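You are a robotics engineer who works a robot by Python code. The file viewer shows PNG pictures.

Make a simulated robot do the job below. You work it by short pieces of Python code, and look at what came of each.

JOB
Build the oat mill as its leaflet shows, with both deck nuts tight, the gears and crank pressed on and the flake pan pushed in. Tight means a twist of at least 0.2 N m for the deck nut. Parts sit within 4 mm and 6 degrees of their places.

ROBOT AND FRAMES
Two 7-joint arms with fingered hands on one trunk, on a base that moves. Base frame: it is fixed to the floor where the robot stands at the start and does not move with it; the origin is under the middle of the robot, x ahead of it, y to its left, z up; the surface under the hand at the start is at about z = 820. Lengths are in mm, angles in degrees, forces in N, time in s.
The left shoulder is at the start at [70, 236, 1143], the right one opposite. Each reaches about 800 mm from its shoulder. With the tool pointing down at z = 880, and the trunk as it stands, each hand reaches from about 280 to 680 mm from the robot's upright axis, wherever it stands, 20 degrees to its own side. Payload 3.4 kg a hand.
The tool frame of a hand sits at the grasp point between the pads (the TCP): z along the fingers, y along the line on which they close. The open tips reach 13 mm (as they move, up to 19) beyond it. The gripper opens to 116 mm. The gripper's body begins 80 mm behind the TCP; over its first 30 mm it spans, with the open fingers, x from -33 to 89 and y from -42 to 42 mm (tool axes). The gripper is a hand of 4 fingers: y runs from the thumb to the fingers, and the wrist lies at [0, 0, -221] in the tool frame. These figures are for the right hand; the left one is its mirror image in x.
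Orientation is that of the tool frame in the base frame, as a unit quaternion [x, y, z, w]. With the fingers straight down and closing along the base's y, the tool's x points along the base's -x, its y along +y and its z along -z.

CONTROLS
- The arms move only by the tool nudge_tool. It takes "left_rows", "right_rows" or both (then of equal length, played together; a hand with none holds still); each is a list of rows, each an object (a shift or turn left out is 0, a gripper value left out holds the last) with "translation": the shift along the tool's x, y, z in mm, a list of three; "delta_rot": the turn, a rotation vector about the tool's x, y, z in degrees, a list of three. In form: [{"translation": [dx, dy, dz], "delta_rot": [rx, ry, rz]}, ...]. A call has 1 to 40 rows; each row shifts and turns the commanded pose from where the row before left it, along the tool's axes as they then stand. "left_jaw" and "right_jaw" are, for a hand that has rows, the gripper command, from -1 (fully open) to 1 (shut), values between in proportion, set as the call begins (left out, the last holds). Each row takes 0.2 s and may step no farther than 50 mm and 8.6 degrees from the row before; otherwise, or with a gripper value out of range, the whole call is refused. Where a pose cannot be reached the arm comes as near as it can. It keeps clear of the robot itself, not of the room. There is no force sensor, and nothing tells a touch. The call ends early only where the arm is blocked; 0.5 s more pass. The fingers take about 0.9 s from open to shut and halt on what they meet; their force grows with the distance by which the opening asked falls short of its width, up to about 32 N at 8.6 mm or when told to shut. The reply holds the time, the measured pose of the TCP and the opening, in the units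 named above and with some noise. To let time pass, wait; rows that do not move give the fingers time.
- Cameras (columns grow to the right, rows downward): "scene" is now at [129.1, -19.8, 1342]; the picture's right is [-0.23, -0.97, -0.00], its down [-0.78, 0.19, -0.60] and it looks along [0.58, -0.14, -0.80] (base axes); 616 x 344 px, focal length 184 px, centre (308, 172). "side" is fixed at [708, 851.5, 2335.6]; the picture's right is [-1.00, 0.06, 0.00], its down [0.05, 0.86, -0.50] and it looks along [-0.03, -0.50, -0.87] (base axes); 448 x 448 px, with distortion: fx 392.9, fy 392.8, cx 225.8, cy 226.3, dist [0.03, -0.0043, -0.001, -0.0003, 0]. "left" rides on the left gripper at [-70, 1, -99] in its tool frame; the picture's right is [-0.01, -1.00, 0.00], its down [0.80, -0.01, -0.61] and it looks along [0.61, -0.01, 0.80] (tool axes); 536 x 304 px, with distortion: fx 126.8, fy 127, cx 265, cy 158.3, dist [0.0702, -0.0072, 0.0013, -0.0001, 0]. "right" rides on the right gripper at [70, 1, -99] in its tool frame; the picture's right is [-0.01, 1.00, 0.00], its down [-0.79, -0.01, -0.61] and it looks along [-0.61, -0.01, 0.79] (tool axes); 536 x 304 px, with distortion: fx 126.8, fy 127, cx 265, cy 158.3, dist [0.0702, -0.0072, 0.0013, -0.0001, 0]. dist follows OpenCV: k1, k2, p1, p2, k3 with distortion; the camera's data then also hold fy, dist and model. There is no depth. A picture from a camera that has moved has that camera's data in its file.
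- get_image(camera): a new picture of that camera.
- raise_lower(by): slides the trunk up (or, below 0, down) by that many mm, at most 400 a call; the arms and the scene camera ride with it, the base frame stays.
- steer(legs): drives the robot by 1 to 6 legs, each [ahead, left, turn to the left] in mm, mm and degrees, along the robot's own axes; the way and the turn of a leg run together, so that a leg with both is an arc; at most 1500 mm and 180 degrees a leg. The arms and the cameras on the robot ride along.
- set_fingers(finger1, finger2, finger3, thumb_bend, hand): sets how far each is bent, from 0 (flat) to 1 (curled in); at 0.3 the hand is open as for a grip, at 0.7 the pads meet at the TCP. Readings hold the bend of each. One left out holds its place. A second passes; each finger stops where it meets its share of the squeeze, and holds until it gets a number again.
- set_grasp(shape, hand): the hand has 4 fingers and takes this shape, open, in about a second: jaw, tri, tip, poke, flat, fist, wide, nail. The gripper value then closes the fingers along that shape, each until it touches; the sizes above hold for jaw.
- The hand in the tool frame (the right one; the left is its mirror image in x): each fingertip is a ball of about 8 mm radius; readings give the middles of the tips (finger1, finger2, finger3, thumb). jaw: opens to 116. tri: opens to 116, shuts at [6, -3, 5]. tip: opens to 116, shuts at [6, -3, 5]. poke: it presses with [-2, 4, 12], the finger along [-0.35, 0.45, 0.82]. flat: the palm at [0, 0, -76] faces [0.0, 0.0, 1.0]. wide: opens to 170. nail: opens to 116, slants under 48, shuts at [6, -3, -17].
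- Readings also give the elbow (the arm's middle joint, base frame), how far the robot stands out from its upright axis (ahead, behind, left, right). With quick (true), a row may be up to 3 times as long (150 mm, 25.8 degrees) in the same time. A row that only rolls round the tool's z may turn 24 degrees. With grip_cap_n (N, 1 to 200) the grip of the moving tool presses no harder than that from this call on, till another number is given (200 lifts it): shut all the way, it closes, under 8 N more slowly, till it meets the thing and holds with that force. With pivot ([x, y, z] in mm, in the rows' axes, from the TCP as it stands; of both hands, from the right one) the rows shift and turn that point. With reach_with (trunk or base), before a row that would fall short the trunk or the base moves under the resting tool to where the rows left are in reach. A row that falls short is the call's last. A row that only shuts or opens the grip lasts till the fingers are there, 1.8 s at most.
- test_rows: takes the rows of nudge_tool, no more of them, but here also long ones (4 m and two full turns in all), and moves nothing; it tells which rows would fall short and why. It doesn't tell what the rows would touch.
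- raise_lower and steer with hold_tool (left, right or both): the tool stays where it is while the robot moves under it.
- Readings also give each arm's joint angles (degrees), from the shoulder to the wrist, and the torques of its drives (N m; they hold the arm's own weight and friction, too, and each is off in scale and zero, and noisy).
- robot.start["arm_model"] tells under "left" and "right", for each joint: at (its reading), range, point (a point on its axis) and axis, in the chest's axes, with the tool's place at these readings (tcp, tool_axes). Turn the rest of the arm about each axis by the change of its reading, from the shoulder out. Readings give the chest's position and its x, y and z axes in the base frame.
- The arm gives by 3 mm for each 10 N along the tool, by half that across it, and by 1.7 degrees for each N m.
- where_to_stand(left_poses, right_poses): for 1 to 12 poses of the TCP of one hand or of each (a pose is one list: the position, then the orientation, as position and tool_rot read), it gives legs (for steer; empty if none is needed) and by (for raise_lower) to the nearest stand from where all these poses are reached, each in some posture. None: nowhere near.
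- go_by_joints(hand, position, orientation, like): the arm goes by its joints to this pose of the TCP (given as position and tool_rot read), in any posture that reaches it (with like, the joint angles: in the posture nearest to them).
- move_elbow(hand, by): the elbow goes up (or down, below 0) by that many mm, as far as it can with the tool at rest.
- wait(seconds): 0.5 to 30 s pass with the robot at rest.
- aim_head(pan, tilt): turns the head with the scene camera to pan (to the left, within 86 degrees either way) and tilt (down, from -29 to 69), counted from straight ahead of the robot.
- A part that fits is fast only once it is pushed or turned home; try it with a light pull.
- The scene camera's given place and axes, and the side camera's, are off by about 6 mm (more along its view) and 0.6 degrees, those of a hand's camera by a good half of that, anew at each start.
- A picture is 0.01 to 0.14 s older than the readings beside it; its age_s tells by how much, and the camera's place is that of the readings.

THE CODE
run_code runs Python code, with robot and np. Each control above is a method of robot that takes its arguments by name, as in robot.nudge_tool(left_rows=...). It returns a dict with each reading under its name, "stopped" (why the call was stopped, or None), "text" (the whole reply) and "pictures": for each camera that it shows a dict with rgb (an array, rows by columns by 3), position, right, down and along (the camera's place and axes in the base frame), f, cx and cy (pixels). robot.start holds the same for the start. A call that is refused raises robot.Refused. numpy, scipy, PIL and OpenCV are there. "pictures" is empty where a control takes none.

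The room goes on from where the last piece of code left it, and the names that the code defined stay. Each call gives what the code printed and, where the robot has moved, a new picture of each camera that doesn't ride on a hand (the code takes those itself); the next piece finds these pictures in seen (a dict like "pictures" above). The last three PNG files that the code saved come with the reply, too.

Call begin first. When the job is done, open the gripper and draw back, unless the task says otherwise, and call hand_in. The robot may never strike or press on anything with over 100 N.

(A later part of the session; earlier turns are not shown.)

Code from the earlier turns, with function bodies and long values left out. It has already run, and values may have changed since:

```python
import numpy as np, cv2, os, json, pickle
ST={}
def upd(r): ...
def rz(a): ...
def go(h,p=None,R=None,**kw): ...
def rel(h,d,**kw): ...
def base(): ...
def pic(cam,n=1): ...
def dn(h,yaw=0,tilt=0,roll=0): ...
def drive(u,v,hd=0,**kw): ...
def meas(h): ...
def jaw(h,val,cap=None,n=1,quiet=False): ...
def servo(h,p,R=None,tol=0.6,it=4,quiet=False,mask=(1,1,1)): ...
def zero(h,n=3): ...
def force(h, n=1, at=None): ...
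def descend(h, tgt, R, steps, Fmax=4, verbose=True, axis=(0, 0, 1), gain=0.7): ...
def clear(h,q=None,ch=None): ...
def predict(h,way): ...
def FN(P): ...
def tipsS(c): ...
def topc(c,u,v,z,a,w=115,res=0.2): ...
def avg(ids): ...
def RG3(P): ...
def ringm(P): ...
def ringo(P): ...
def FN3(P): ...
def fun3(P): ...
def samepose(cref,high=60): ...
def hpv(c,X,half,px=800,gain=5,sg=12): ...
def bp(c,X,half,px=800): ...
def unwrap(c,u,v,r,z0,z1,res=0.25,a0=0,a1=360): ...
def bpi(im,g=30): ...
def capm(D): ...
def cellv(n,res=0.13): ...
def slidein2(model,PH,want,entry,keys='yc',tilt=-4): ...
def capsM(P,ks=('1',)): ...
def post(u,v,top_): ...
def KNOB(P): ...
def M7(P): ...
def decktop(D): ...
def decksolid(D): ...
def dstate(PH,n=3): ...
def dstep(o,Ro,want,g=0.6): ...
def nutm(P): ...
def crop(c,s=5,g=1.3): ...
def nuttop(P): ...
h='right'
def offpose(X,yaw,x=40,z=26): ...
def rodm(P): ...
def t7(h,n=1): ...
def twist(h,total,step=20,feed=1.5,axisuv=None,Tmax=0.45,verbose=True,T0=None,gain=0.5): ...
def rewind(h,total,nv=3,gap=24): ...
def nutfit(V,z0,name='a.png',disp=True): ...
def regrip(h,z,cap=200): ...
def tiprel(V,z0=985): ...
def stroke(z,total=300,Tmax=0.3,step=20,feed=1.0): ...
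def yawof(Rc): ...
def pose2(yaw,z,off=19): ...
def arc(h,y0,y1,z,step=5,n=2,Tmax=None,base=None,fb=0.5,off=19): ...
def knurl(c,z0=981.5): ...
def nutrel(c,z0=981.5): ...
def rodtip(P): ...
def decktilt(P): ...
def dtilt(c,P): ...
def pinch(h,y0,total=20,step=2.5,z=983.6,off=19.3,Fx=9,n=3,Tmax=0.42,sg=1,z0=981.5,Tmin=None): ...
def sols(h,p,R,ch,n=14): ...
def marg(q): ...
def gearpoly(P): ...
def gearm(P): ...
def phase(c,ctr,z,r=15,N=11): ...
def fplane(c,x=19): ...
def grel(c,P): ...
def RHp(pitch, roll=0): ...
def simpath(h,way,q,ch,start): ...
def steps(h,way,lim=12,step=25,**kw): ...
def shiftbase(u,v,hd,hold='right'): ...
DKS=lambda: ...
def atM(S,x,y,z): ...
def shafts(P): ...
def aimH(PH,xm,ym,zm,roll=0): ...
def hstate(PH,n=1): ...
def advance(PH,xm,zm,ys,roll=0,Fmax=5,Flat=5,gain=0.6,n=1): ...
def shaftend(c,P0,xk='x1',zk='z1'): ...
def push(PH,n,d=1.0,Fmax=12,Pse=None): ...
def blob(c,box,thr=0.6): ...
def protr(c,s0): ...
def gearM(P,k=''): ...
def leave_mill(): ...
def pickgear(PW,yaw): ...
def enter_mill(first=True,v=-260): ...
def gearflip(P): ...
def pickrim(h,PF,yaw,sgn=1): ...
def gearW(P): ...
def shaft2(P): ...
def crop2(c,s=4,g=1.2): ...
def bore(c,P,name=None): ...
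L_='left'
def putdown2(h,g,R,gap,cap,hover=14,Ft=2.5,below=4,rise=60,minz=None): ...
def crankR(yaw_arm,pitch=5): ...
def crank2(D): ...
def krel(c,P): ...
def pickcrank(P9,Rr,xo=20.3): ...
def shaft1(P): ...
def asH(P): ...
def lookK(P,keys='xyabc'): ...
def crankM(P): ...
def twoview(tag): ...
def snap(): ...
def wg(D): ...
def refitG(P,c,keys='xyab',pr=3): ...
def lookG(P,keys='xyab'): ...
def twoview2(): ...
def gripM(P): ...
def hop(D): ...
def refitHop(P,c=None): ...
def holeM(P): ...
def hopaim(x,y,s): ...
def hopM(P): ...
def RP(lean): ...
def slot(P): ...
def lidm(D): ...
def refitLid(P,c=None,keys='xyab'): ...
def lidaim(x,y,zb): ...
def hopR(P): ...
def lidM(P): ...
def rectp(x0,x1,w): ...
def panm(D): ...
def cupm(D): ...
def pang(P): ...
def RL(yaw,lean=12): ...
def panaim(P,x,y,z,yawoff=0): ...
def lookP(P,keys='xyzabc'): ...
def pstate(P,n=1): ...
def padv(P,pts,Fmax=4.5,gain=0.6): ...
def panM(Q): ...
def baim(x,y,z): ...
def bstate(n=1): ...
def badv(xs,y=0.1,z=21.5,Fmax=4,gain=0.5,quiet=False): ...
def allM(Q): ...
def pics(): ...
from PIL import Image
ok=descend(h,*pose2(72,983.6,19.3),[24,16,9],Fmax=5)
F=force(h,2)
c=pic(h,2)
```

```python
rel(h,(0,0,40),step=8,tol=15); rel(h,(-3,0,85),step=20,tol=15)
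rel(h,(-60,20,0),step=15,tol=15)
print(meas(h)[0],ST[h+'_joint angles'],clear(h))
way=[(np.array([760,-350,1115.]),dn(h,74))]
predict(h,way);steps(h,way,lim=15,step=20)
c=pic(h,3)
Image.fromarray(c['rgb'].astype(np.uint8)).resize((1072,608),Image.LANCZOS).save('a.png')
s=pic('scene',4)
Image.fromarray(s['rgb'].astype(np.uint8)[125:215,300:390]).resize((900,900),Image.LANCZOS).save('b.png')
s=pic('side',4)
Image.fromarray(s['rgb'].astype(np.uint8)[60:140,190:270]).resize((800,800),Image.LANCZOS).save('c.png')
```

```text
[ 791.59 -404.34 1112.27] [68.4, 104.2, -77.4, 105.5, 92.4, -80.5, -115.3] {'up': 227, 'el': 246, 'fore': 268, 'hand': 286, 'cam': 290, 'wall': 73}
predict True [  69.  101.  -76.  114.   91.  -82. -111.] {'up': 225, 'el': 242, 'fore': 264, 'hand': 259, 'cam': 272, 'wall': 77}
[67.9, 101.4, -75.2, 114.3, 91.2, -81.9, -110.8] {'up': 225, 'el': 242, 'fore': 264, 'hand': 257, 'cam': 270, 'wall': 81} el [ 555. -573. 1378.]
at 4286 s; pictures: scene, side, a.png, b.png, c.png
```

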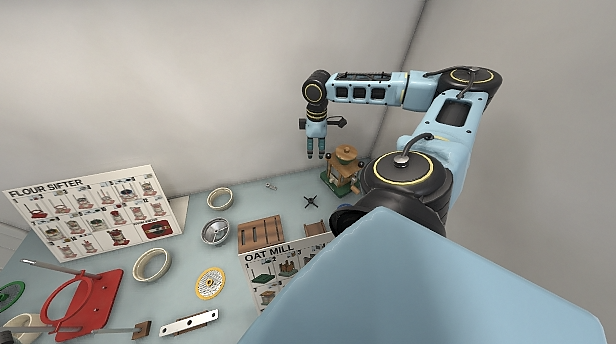

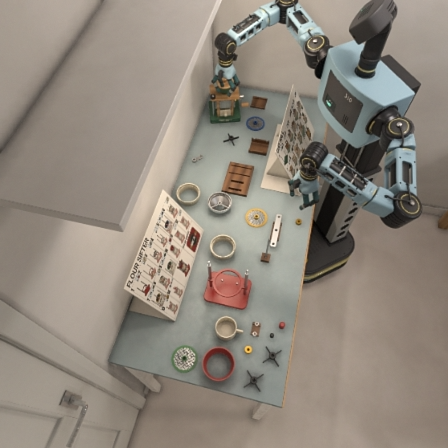

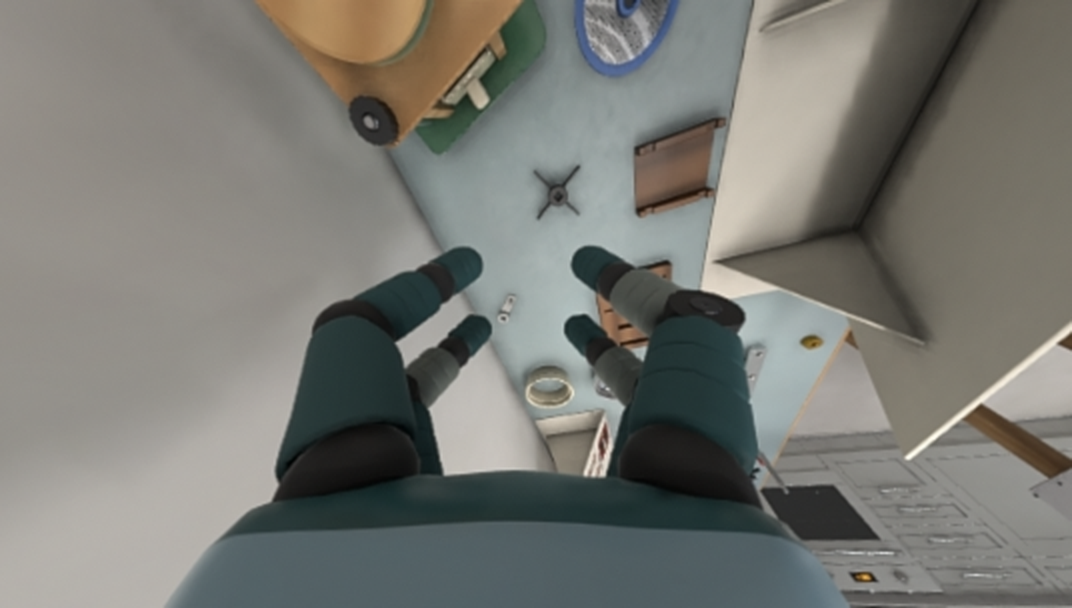

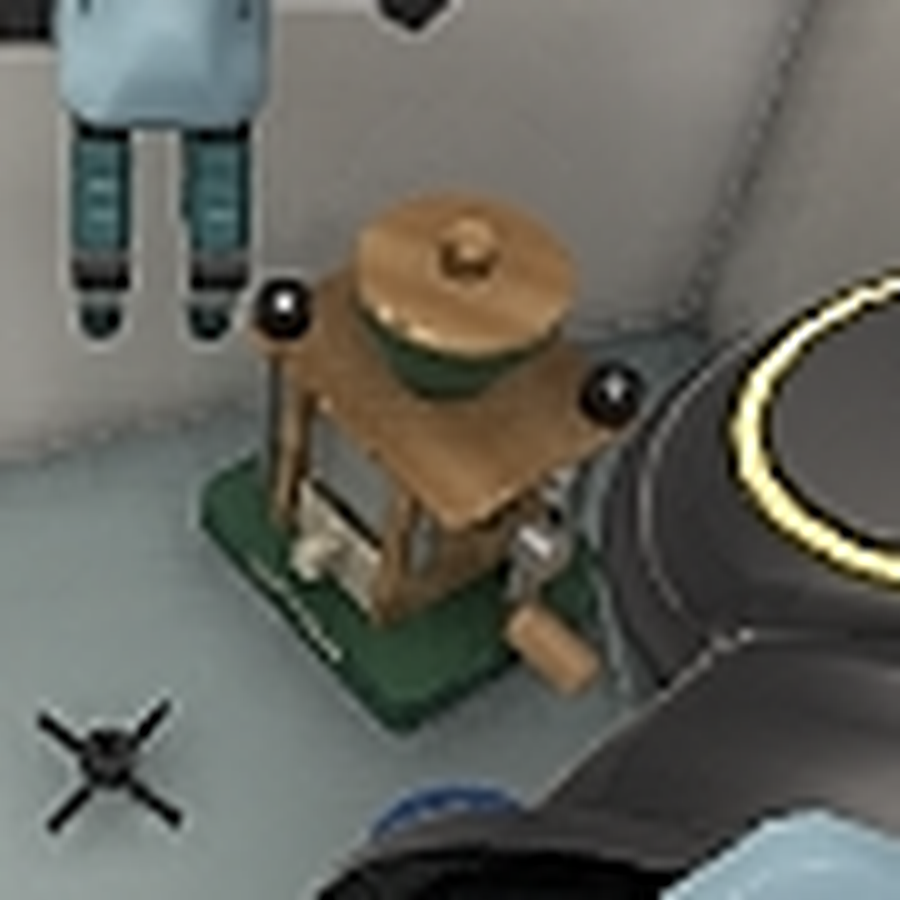

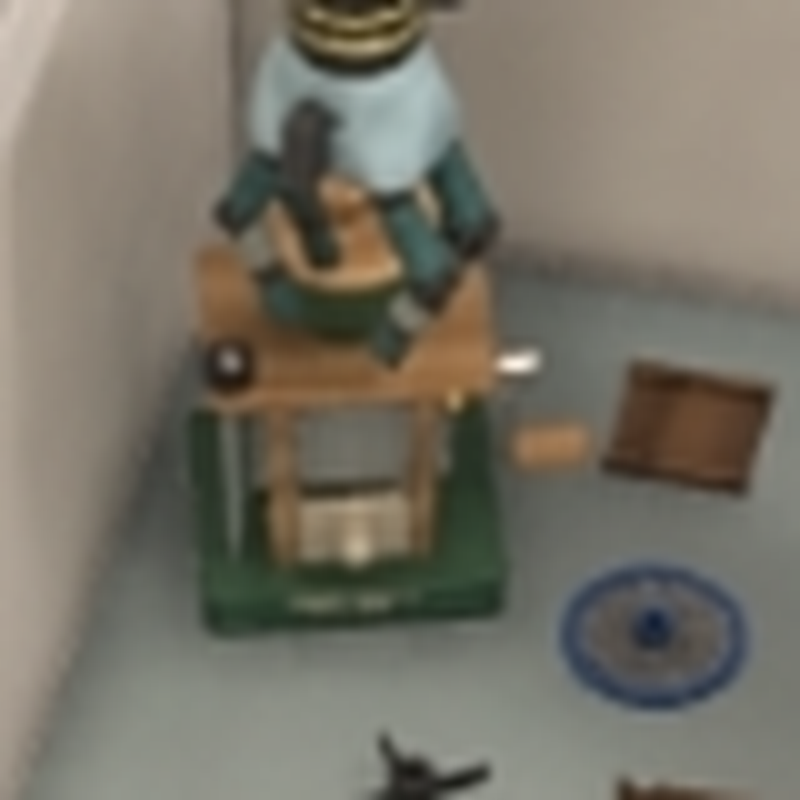

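```python
b=base();print(b)
q=np.array([b[0],b[1],0])+rz(b[2])@np.array([400,-230,1200]);print(q)
way=[(np.array([720,-330,1190.]),dn(h,45)),(q,rz(b[2])@dn(h))]
predict(h,way)
steps(h,way,lim=15,step=20)
jaw(h,-1,cap=200);jaw(L_,-1,cap=200)
print(meas(h)[0],meas(L_)[0],clear(h),clear(L_))
s=pic('side',4)
a=Image.fromarray(s['rgb'].astype(np.uint8)[60:410,100:330]).resize((690,1050),Image.LANCZOS)
b0=Image.fromarray(np.asarray(robot.start['pictures']['side']['rgb']).astype(np.uint8)[60:410,100:330]).resize((690,1050),Image.LANCZOS)
im=Image.new('RGB',(1380,1050));im.paste(b0,(0,0));im.paste(a,(690,0));im.save('a.png')
```

```text
[ 193.98 -217.46   39.7 ]
[ 648.66 -138.92 1200.  ]
predict True [  77.   63.  -64.  121.   92. -105.  -32.] {'up': 211, 'el': 237, 'fore': 262, 'hand': 213, 'cam': 223, 'wall': 75}
[72.3, 103.9, -65.4, 123.7, 97.3, -93.6, -73.9] {'up': 227, 'el': 248, 'fore': 273, 'hand': 257, 'cam': 256, 'wall': 74} el [ 547. -577. 1385.]
[79.2, 63.5, -66.3, 122.2, 93.1, -104.2, -32.0] {'up': 213, 'el': 247, 'fore': 272, 'hand': 212, 'cam': 222, 'wall': 194} el [ 660. -434. 1345.]
right jaw -1 gap 115.8 tips [[18.7, 65.5, 5.2], [-18.8, 66.7, 5.6], [-18.6, -65.9, 5.1], [17.7, -65.8, 4.1]]
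left jaw -1 gap 115.2 tips [[-19.2, 66.2, 5.2], [19.0, 66.8, 3.9], [18.8, -66.2, 4.9], [-18.7, -65.6, 4.9]]
[ 648.04 -139.68 1199.88] [ 351.56  215.09 1200.86] {'up': 213, 'el': 246, 'fore': 271, 'hand': 211, 'cam': 222, 'wall': 195} {'up': 422, 'el': 431, 'fore': 394, 'hand': 265, 'cam': 341, 'wall': 677}
at 4293 s; pictures: scene, side, a.png
```

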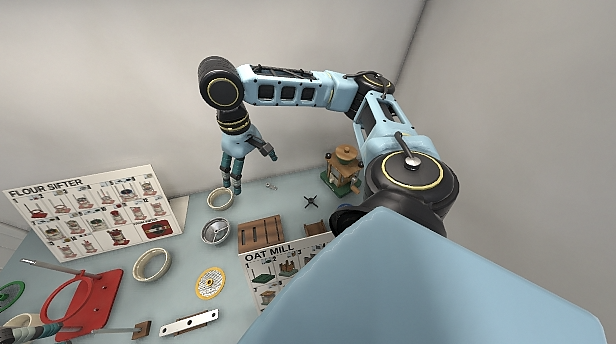

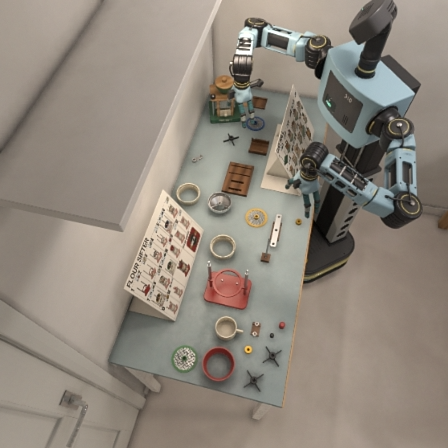

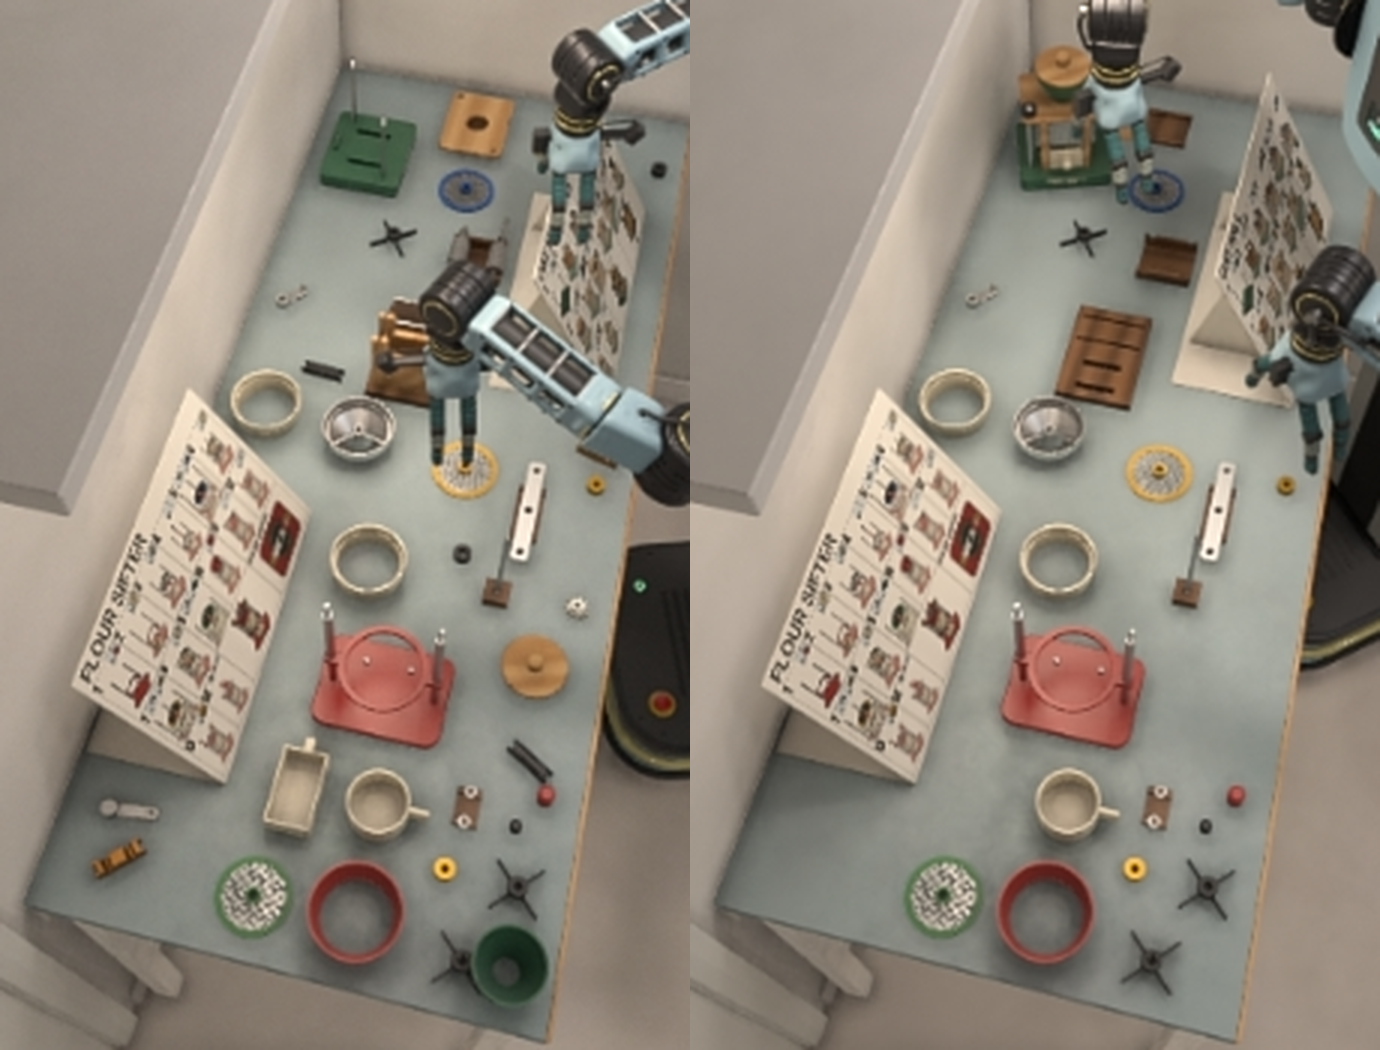

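```python
drive(60,-150,40)
print(base(),clear(h),clear(L_))
upd(robot.aim_head(pan=-45,tilt=45))
s=pic('scene',4)
Image.fromarray(s['rgb'].astype(np.uint8)).resize((1540,860),Image.LANCZOS).save('a.png')
s2=pic('side',4)
Image.fromarray(s2['rgb'].astype(np.uint8)[60:140,190:270]).resize((800,800),Image.LANCZOS).save('b.png')
```

```text
base [  61.26 -149.89   40.3 ]
[  61.26 -149.89   40.3 ] {'up': 204, 'el': 192, 'fore': 217, 'hand': 152, 'cam': 196, 'wall': 281} {'up': 546, 'el': 538, 'fore': 436, 'hand': 316, 'cam': 397, 'wall': 739}
at 4297 s; pictures: scene, side, a.png, b.png
```

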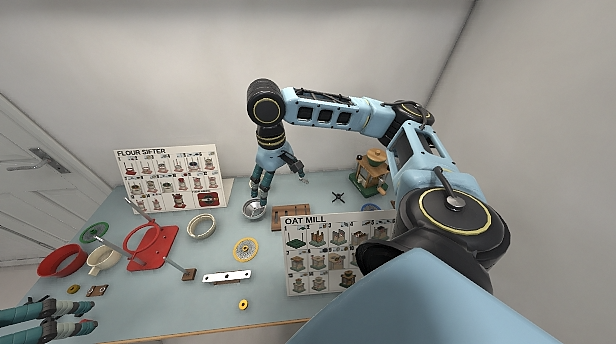

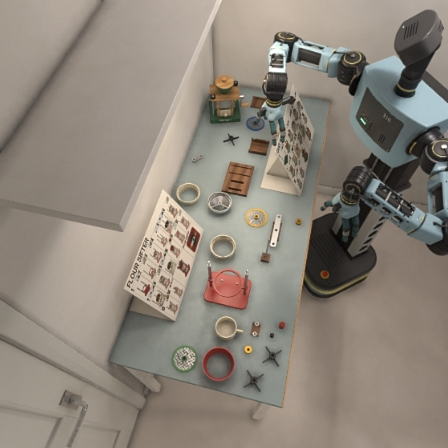

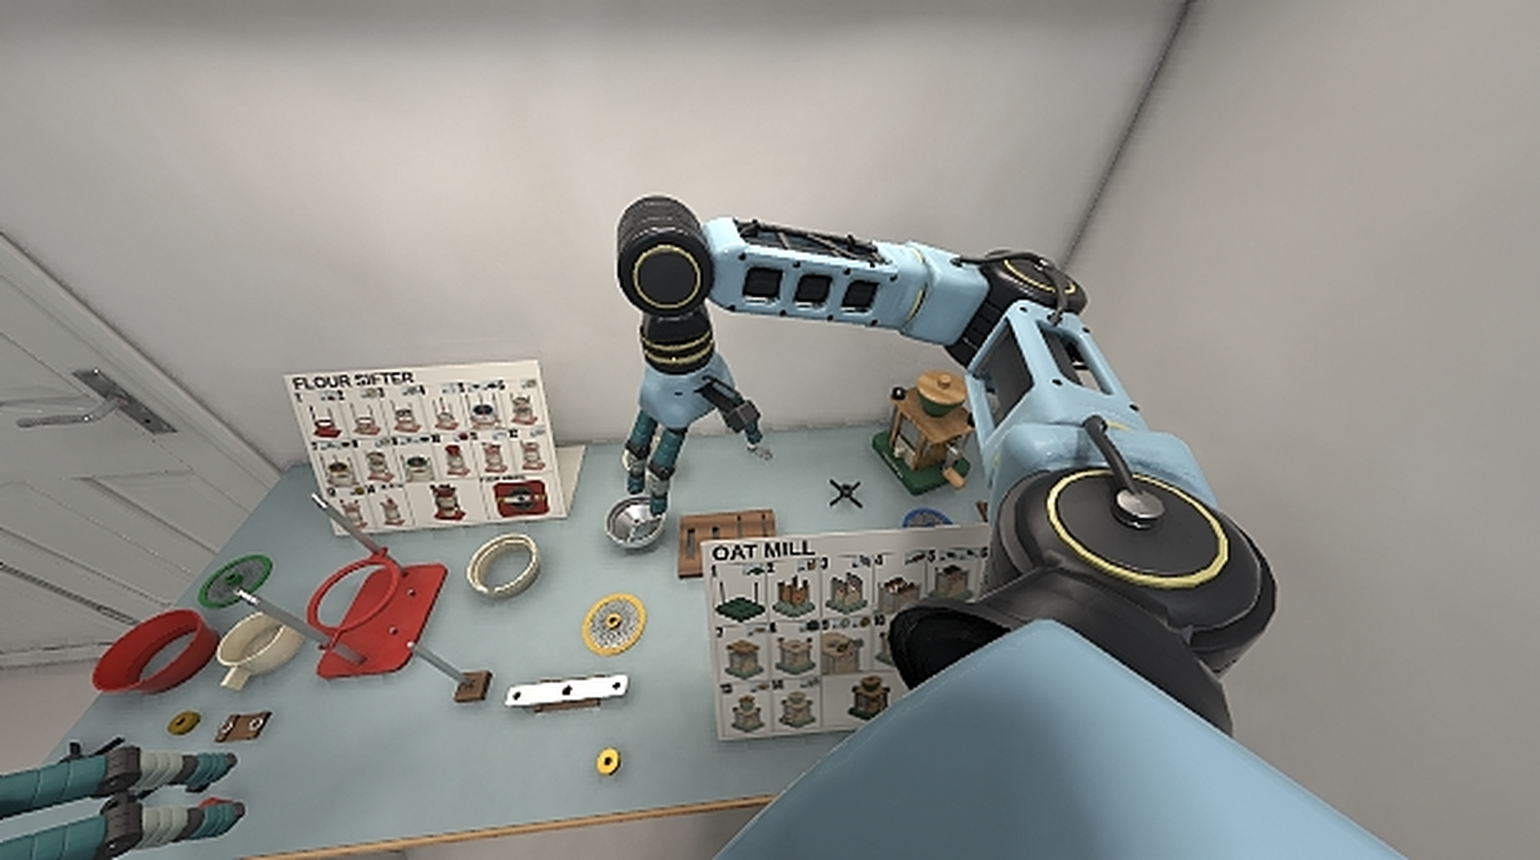

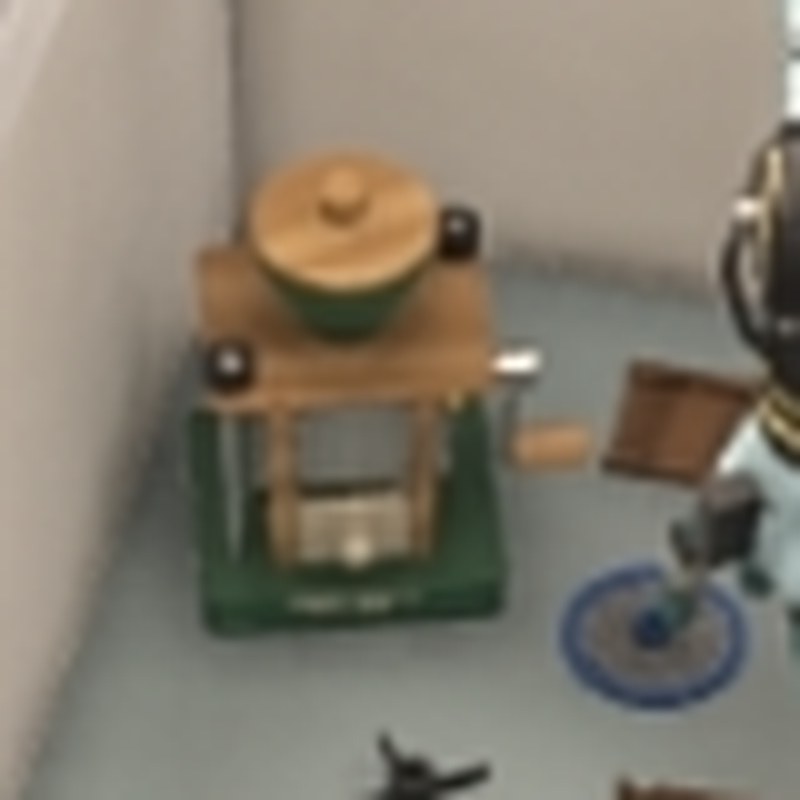

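Request:
hand_in()

```text
Handed in.
```

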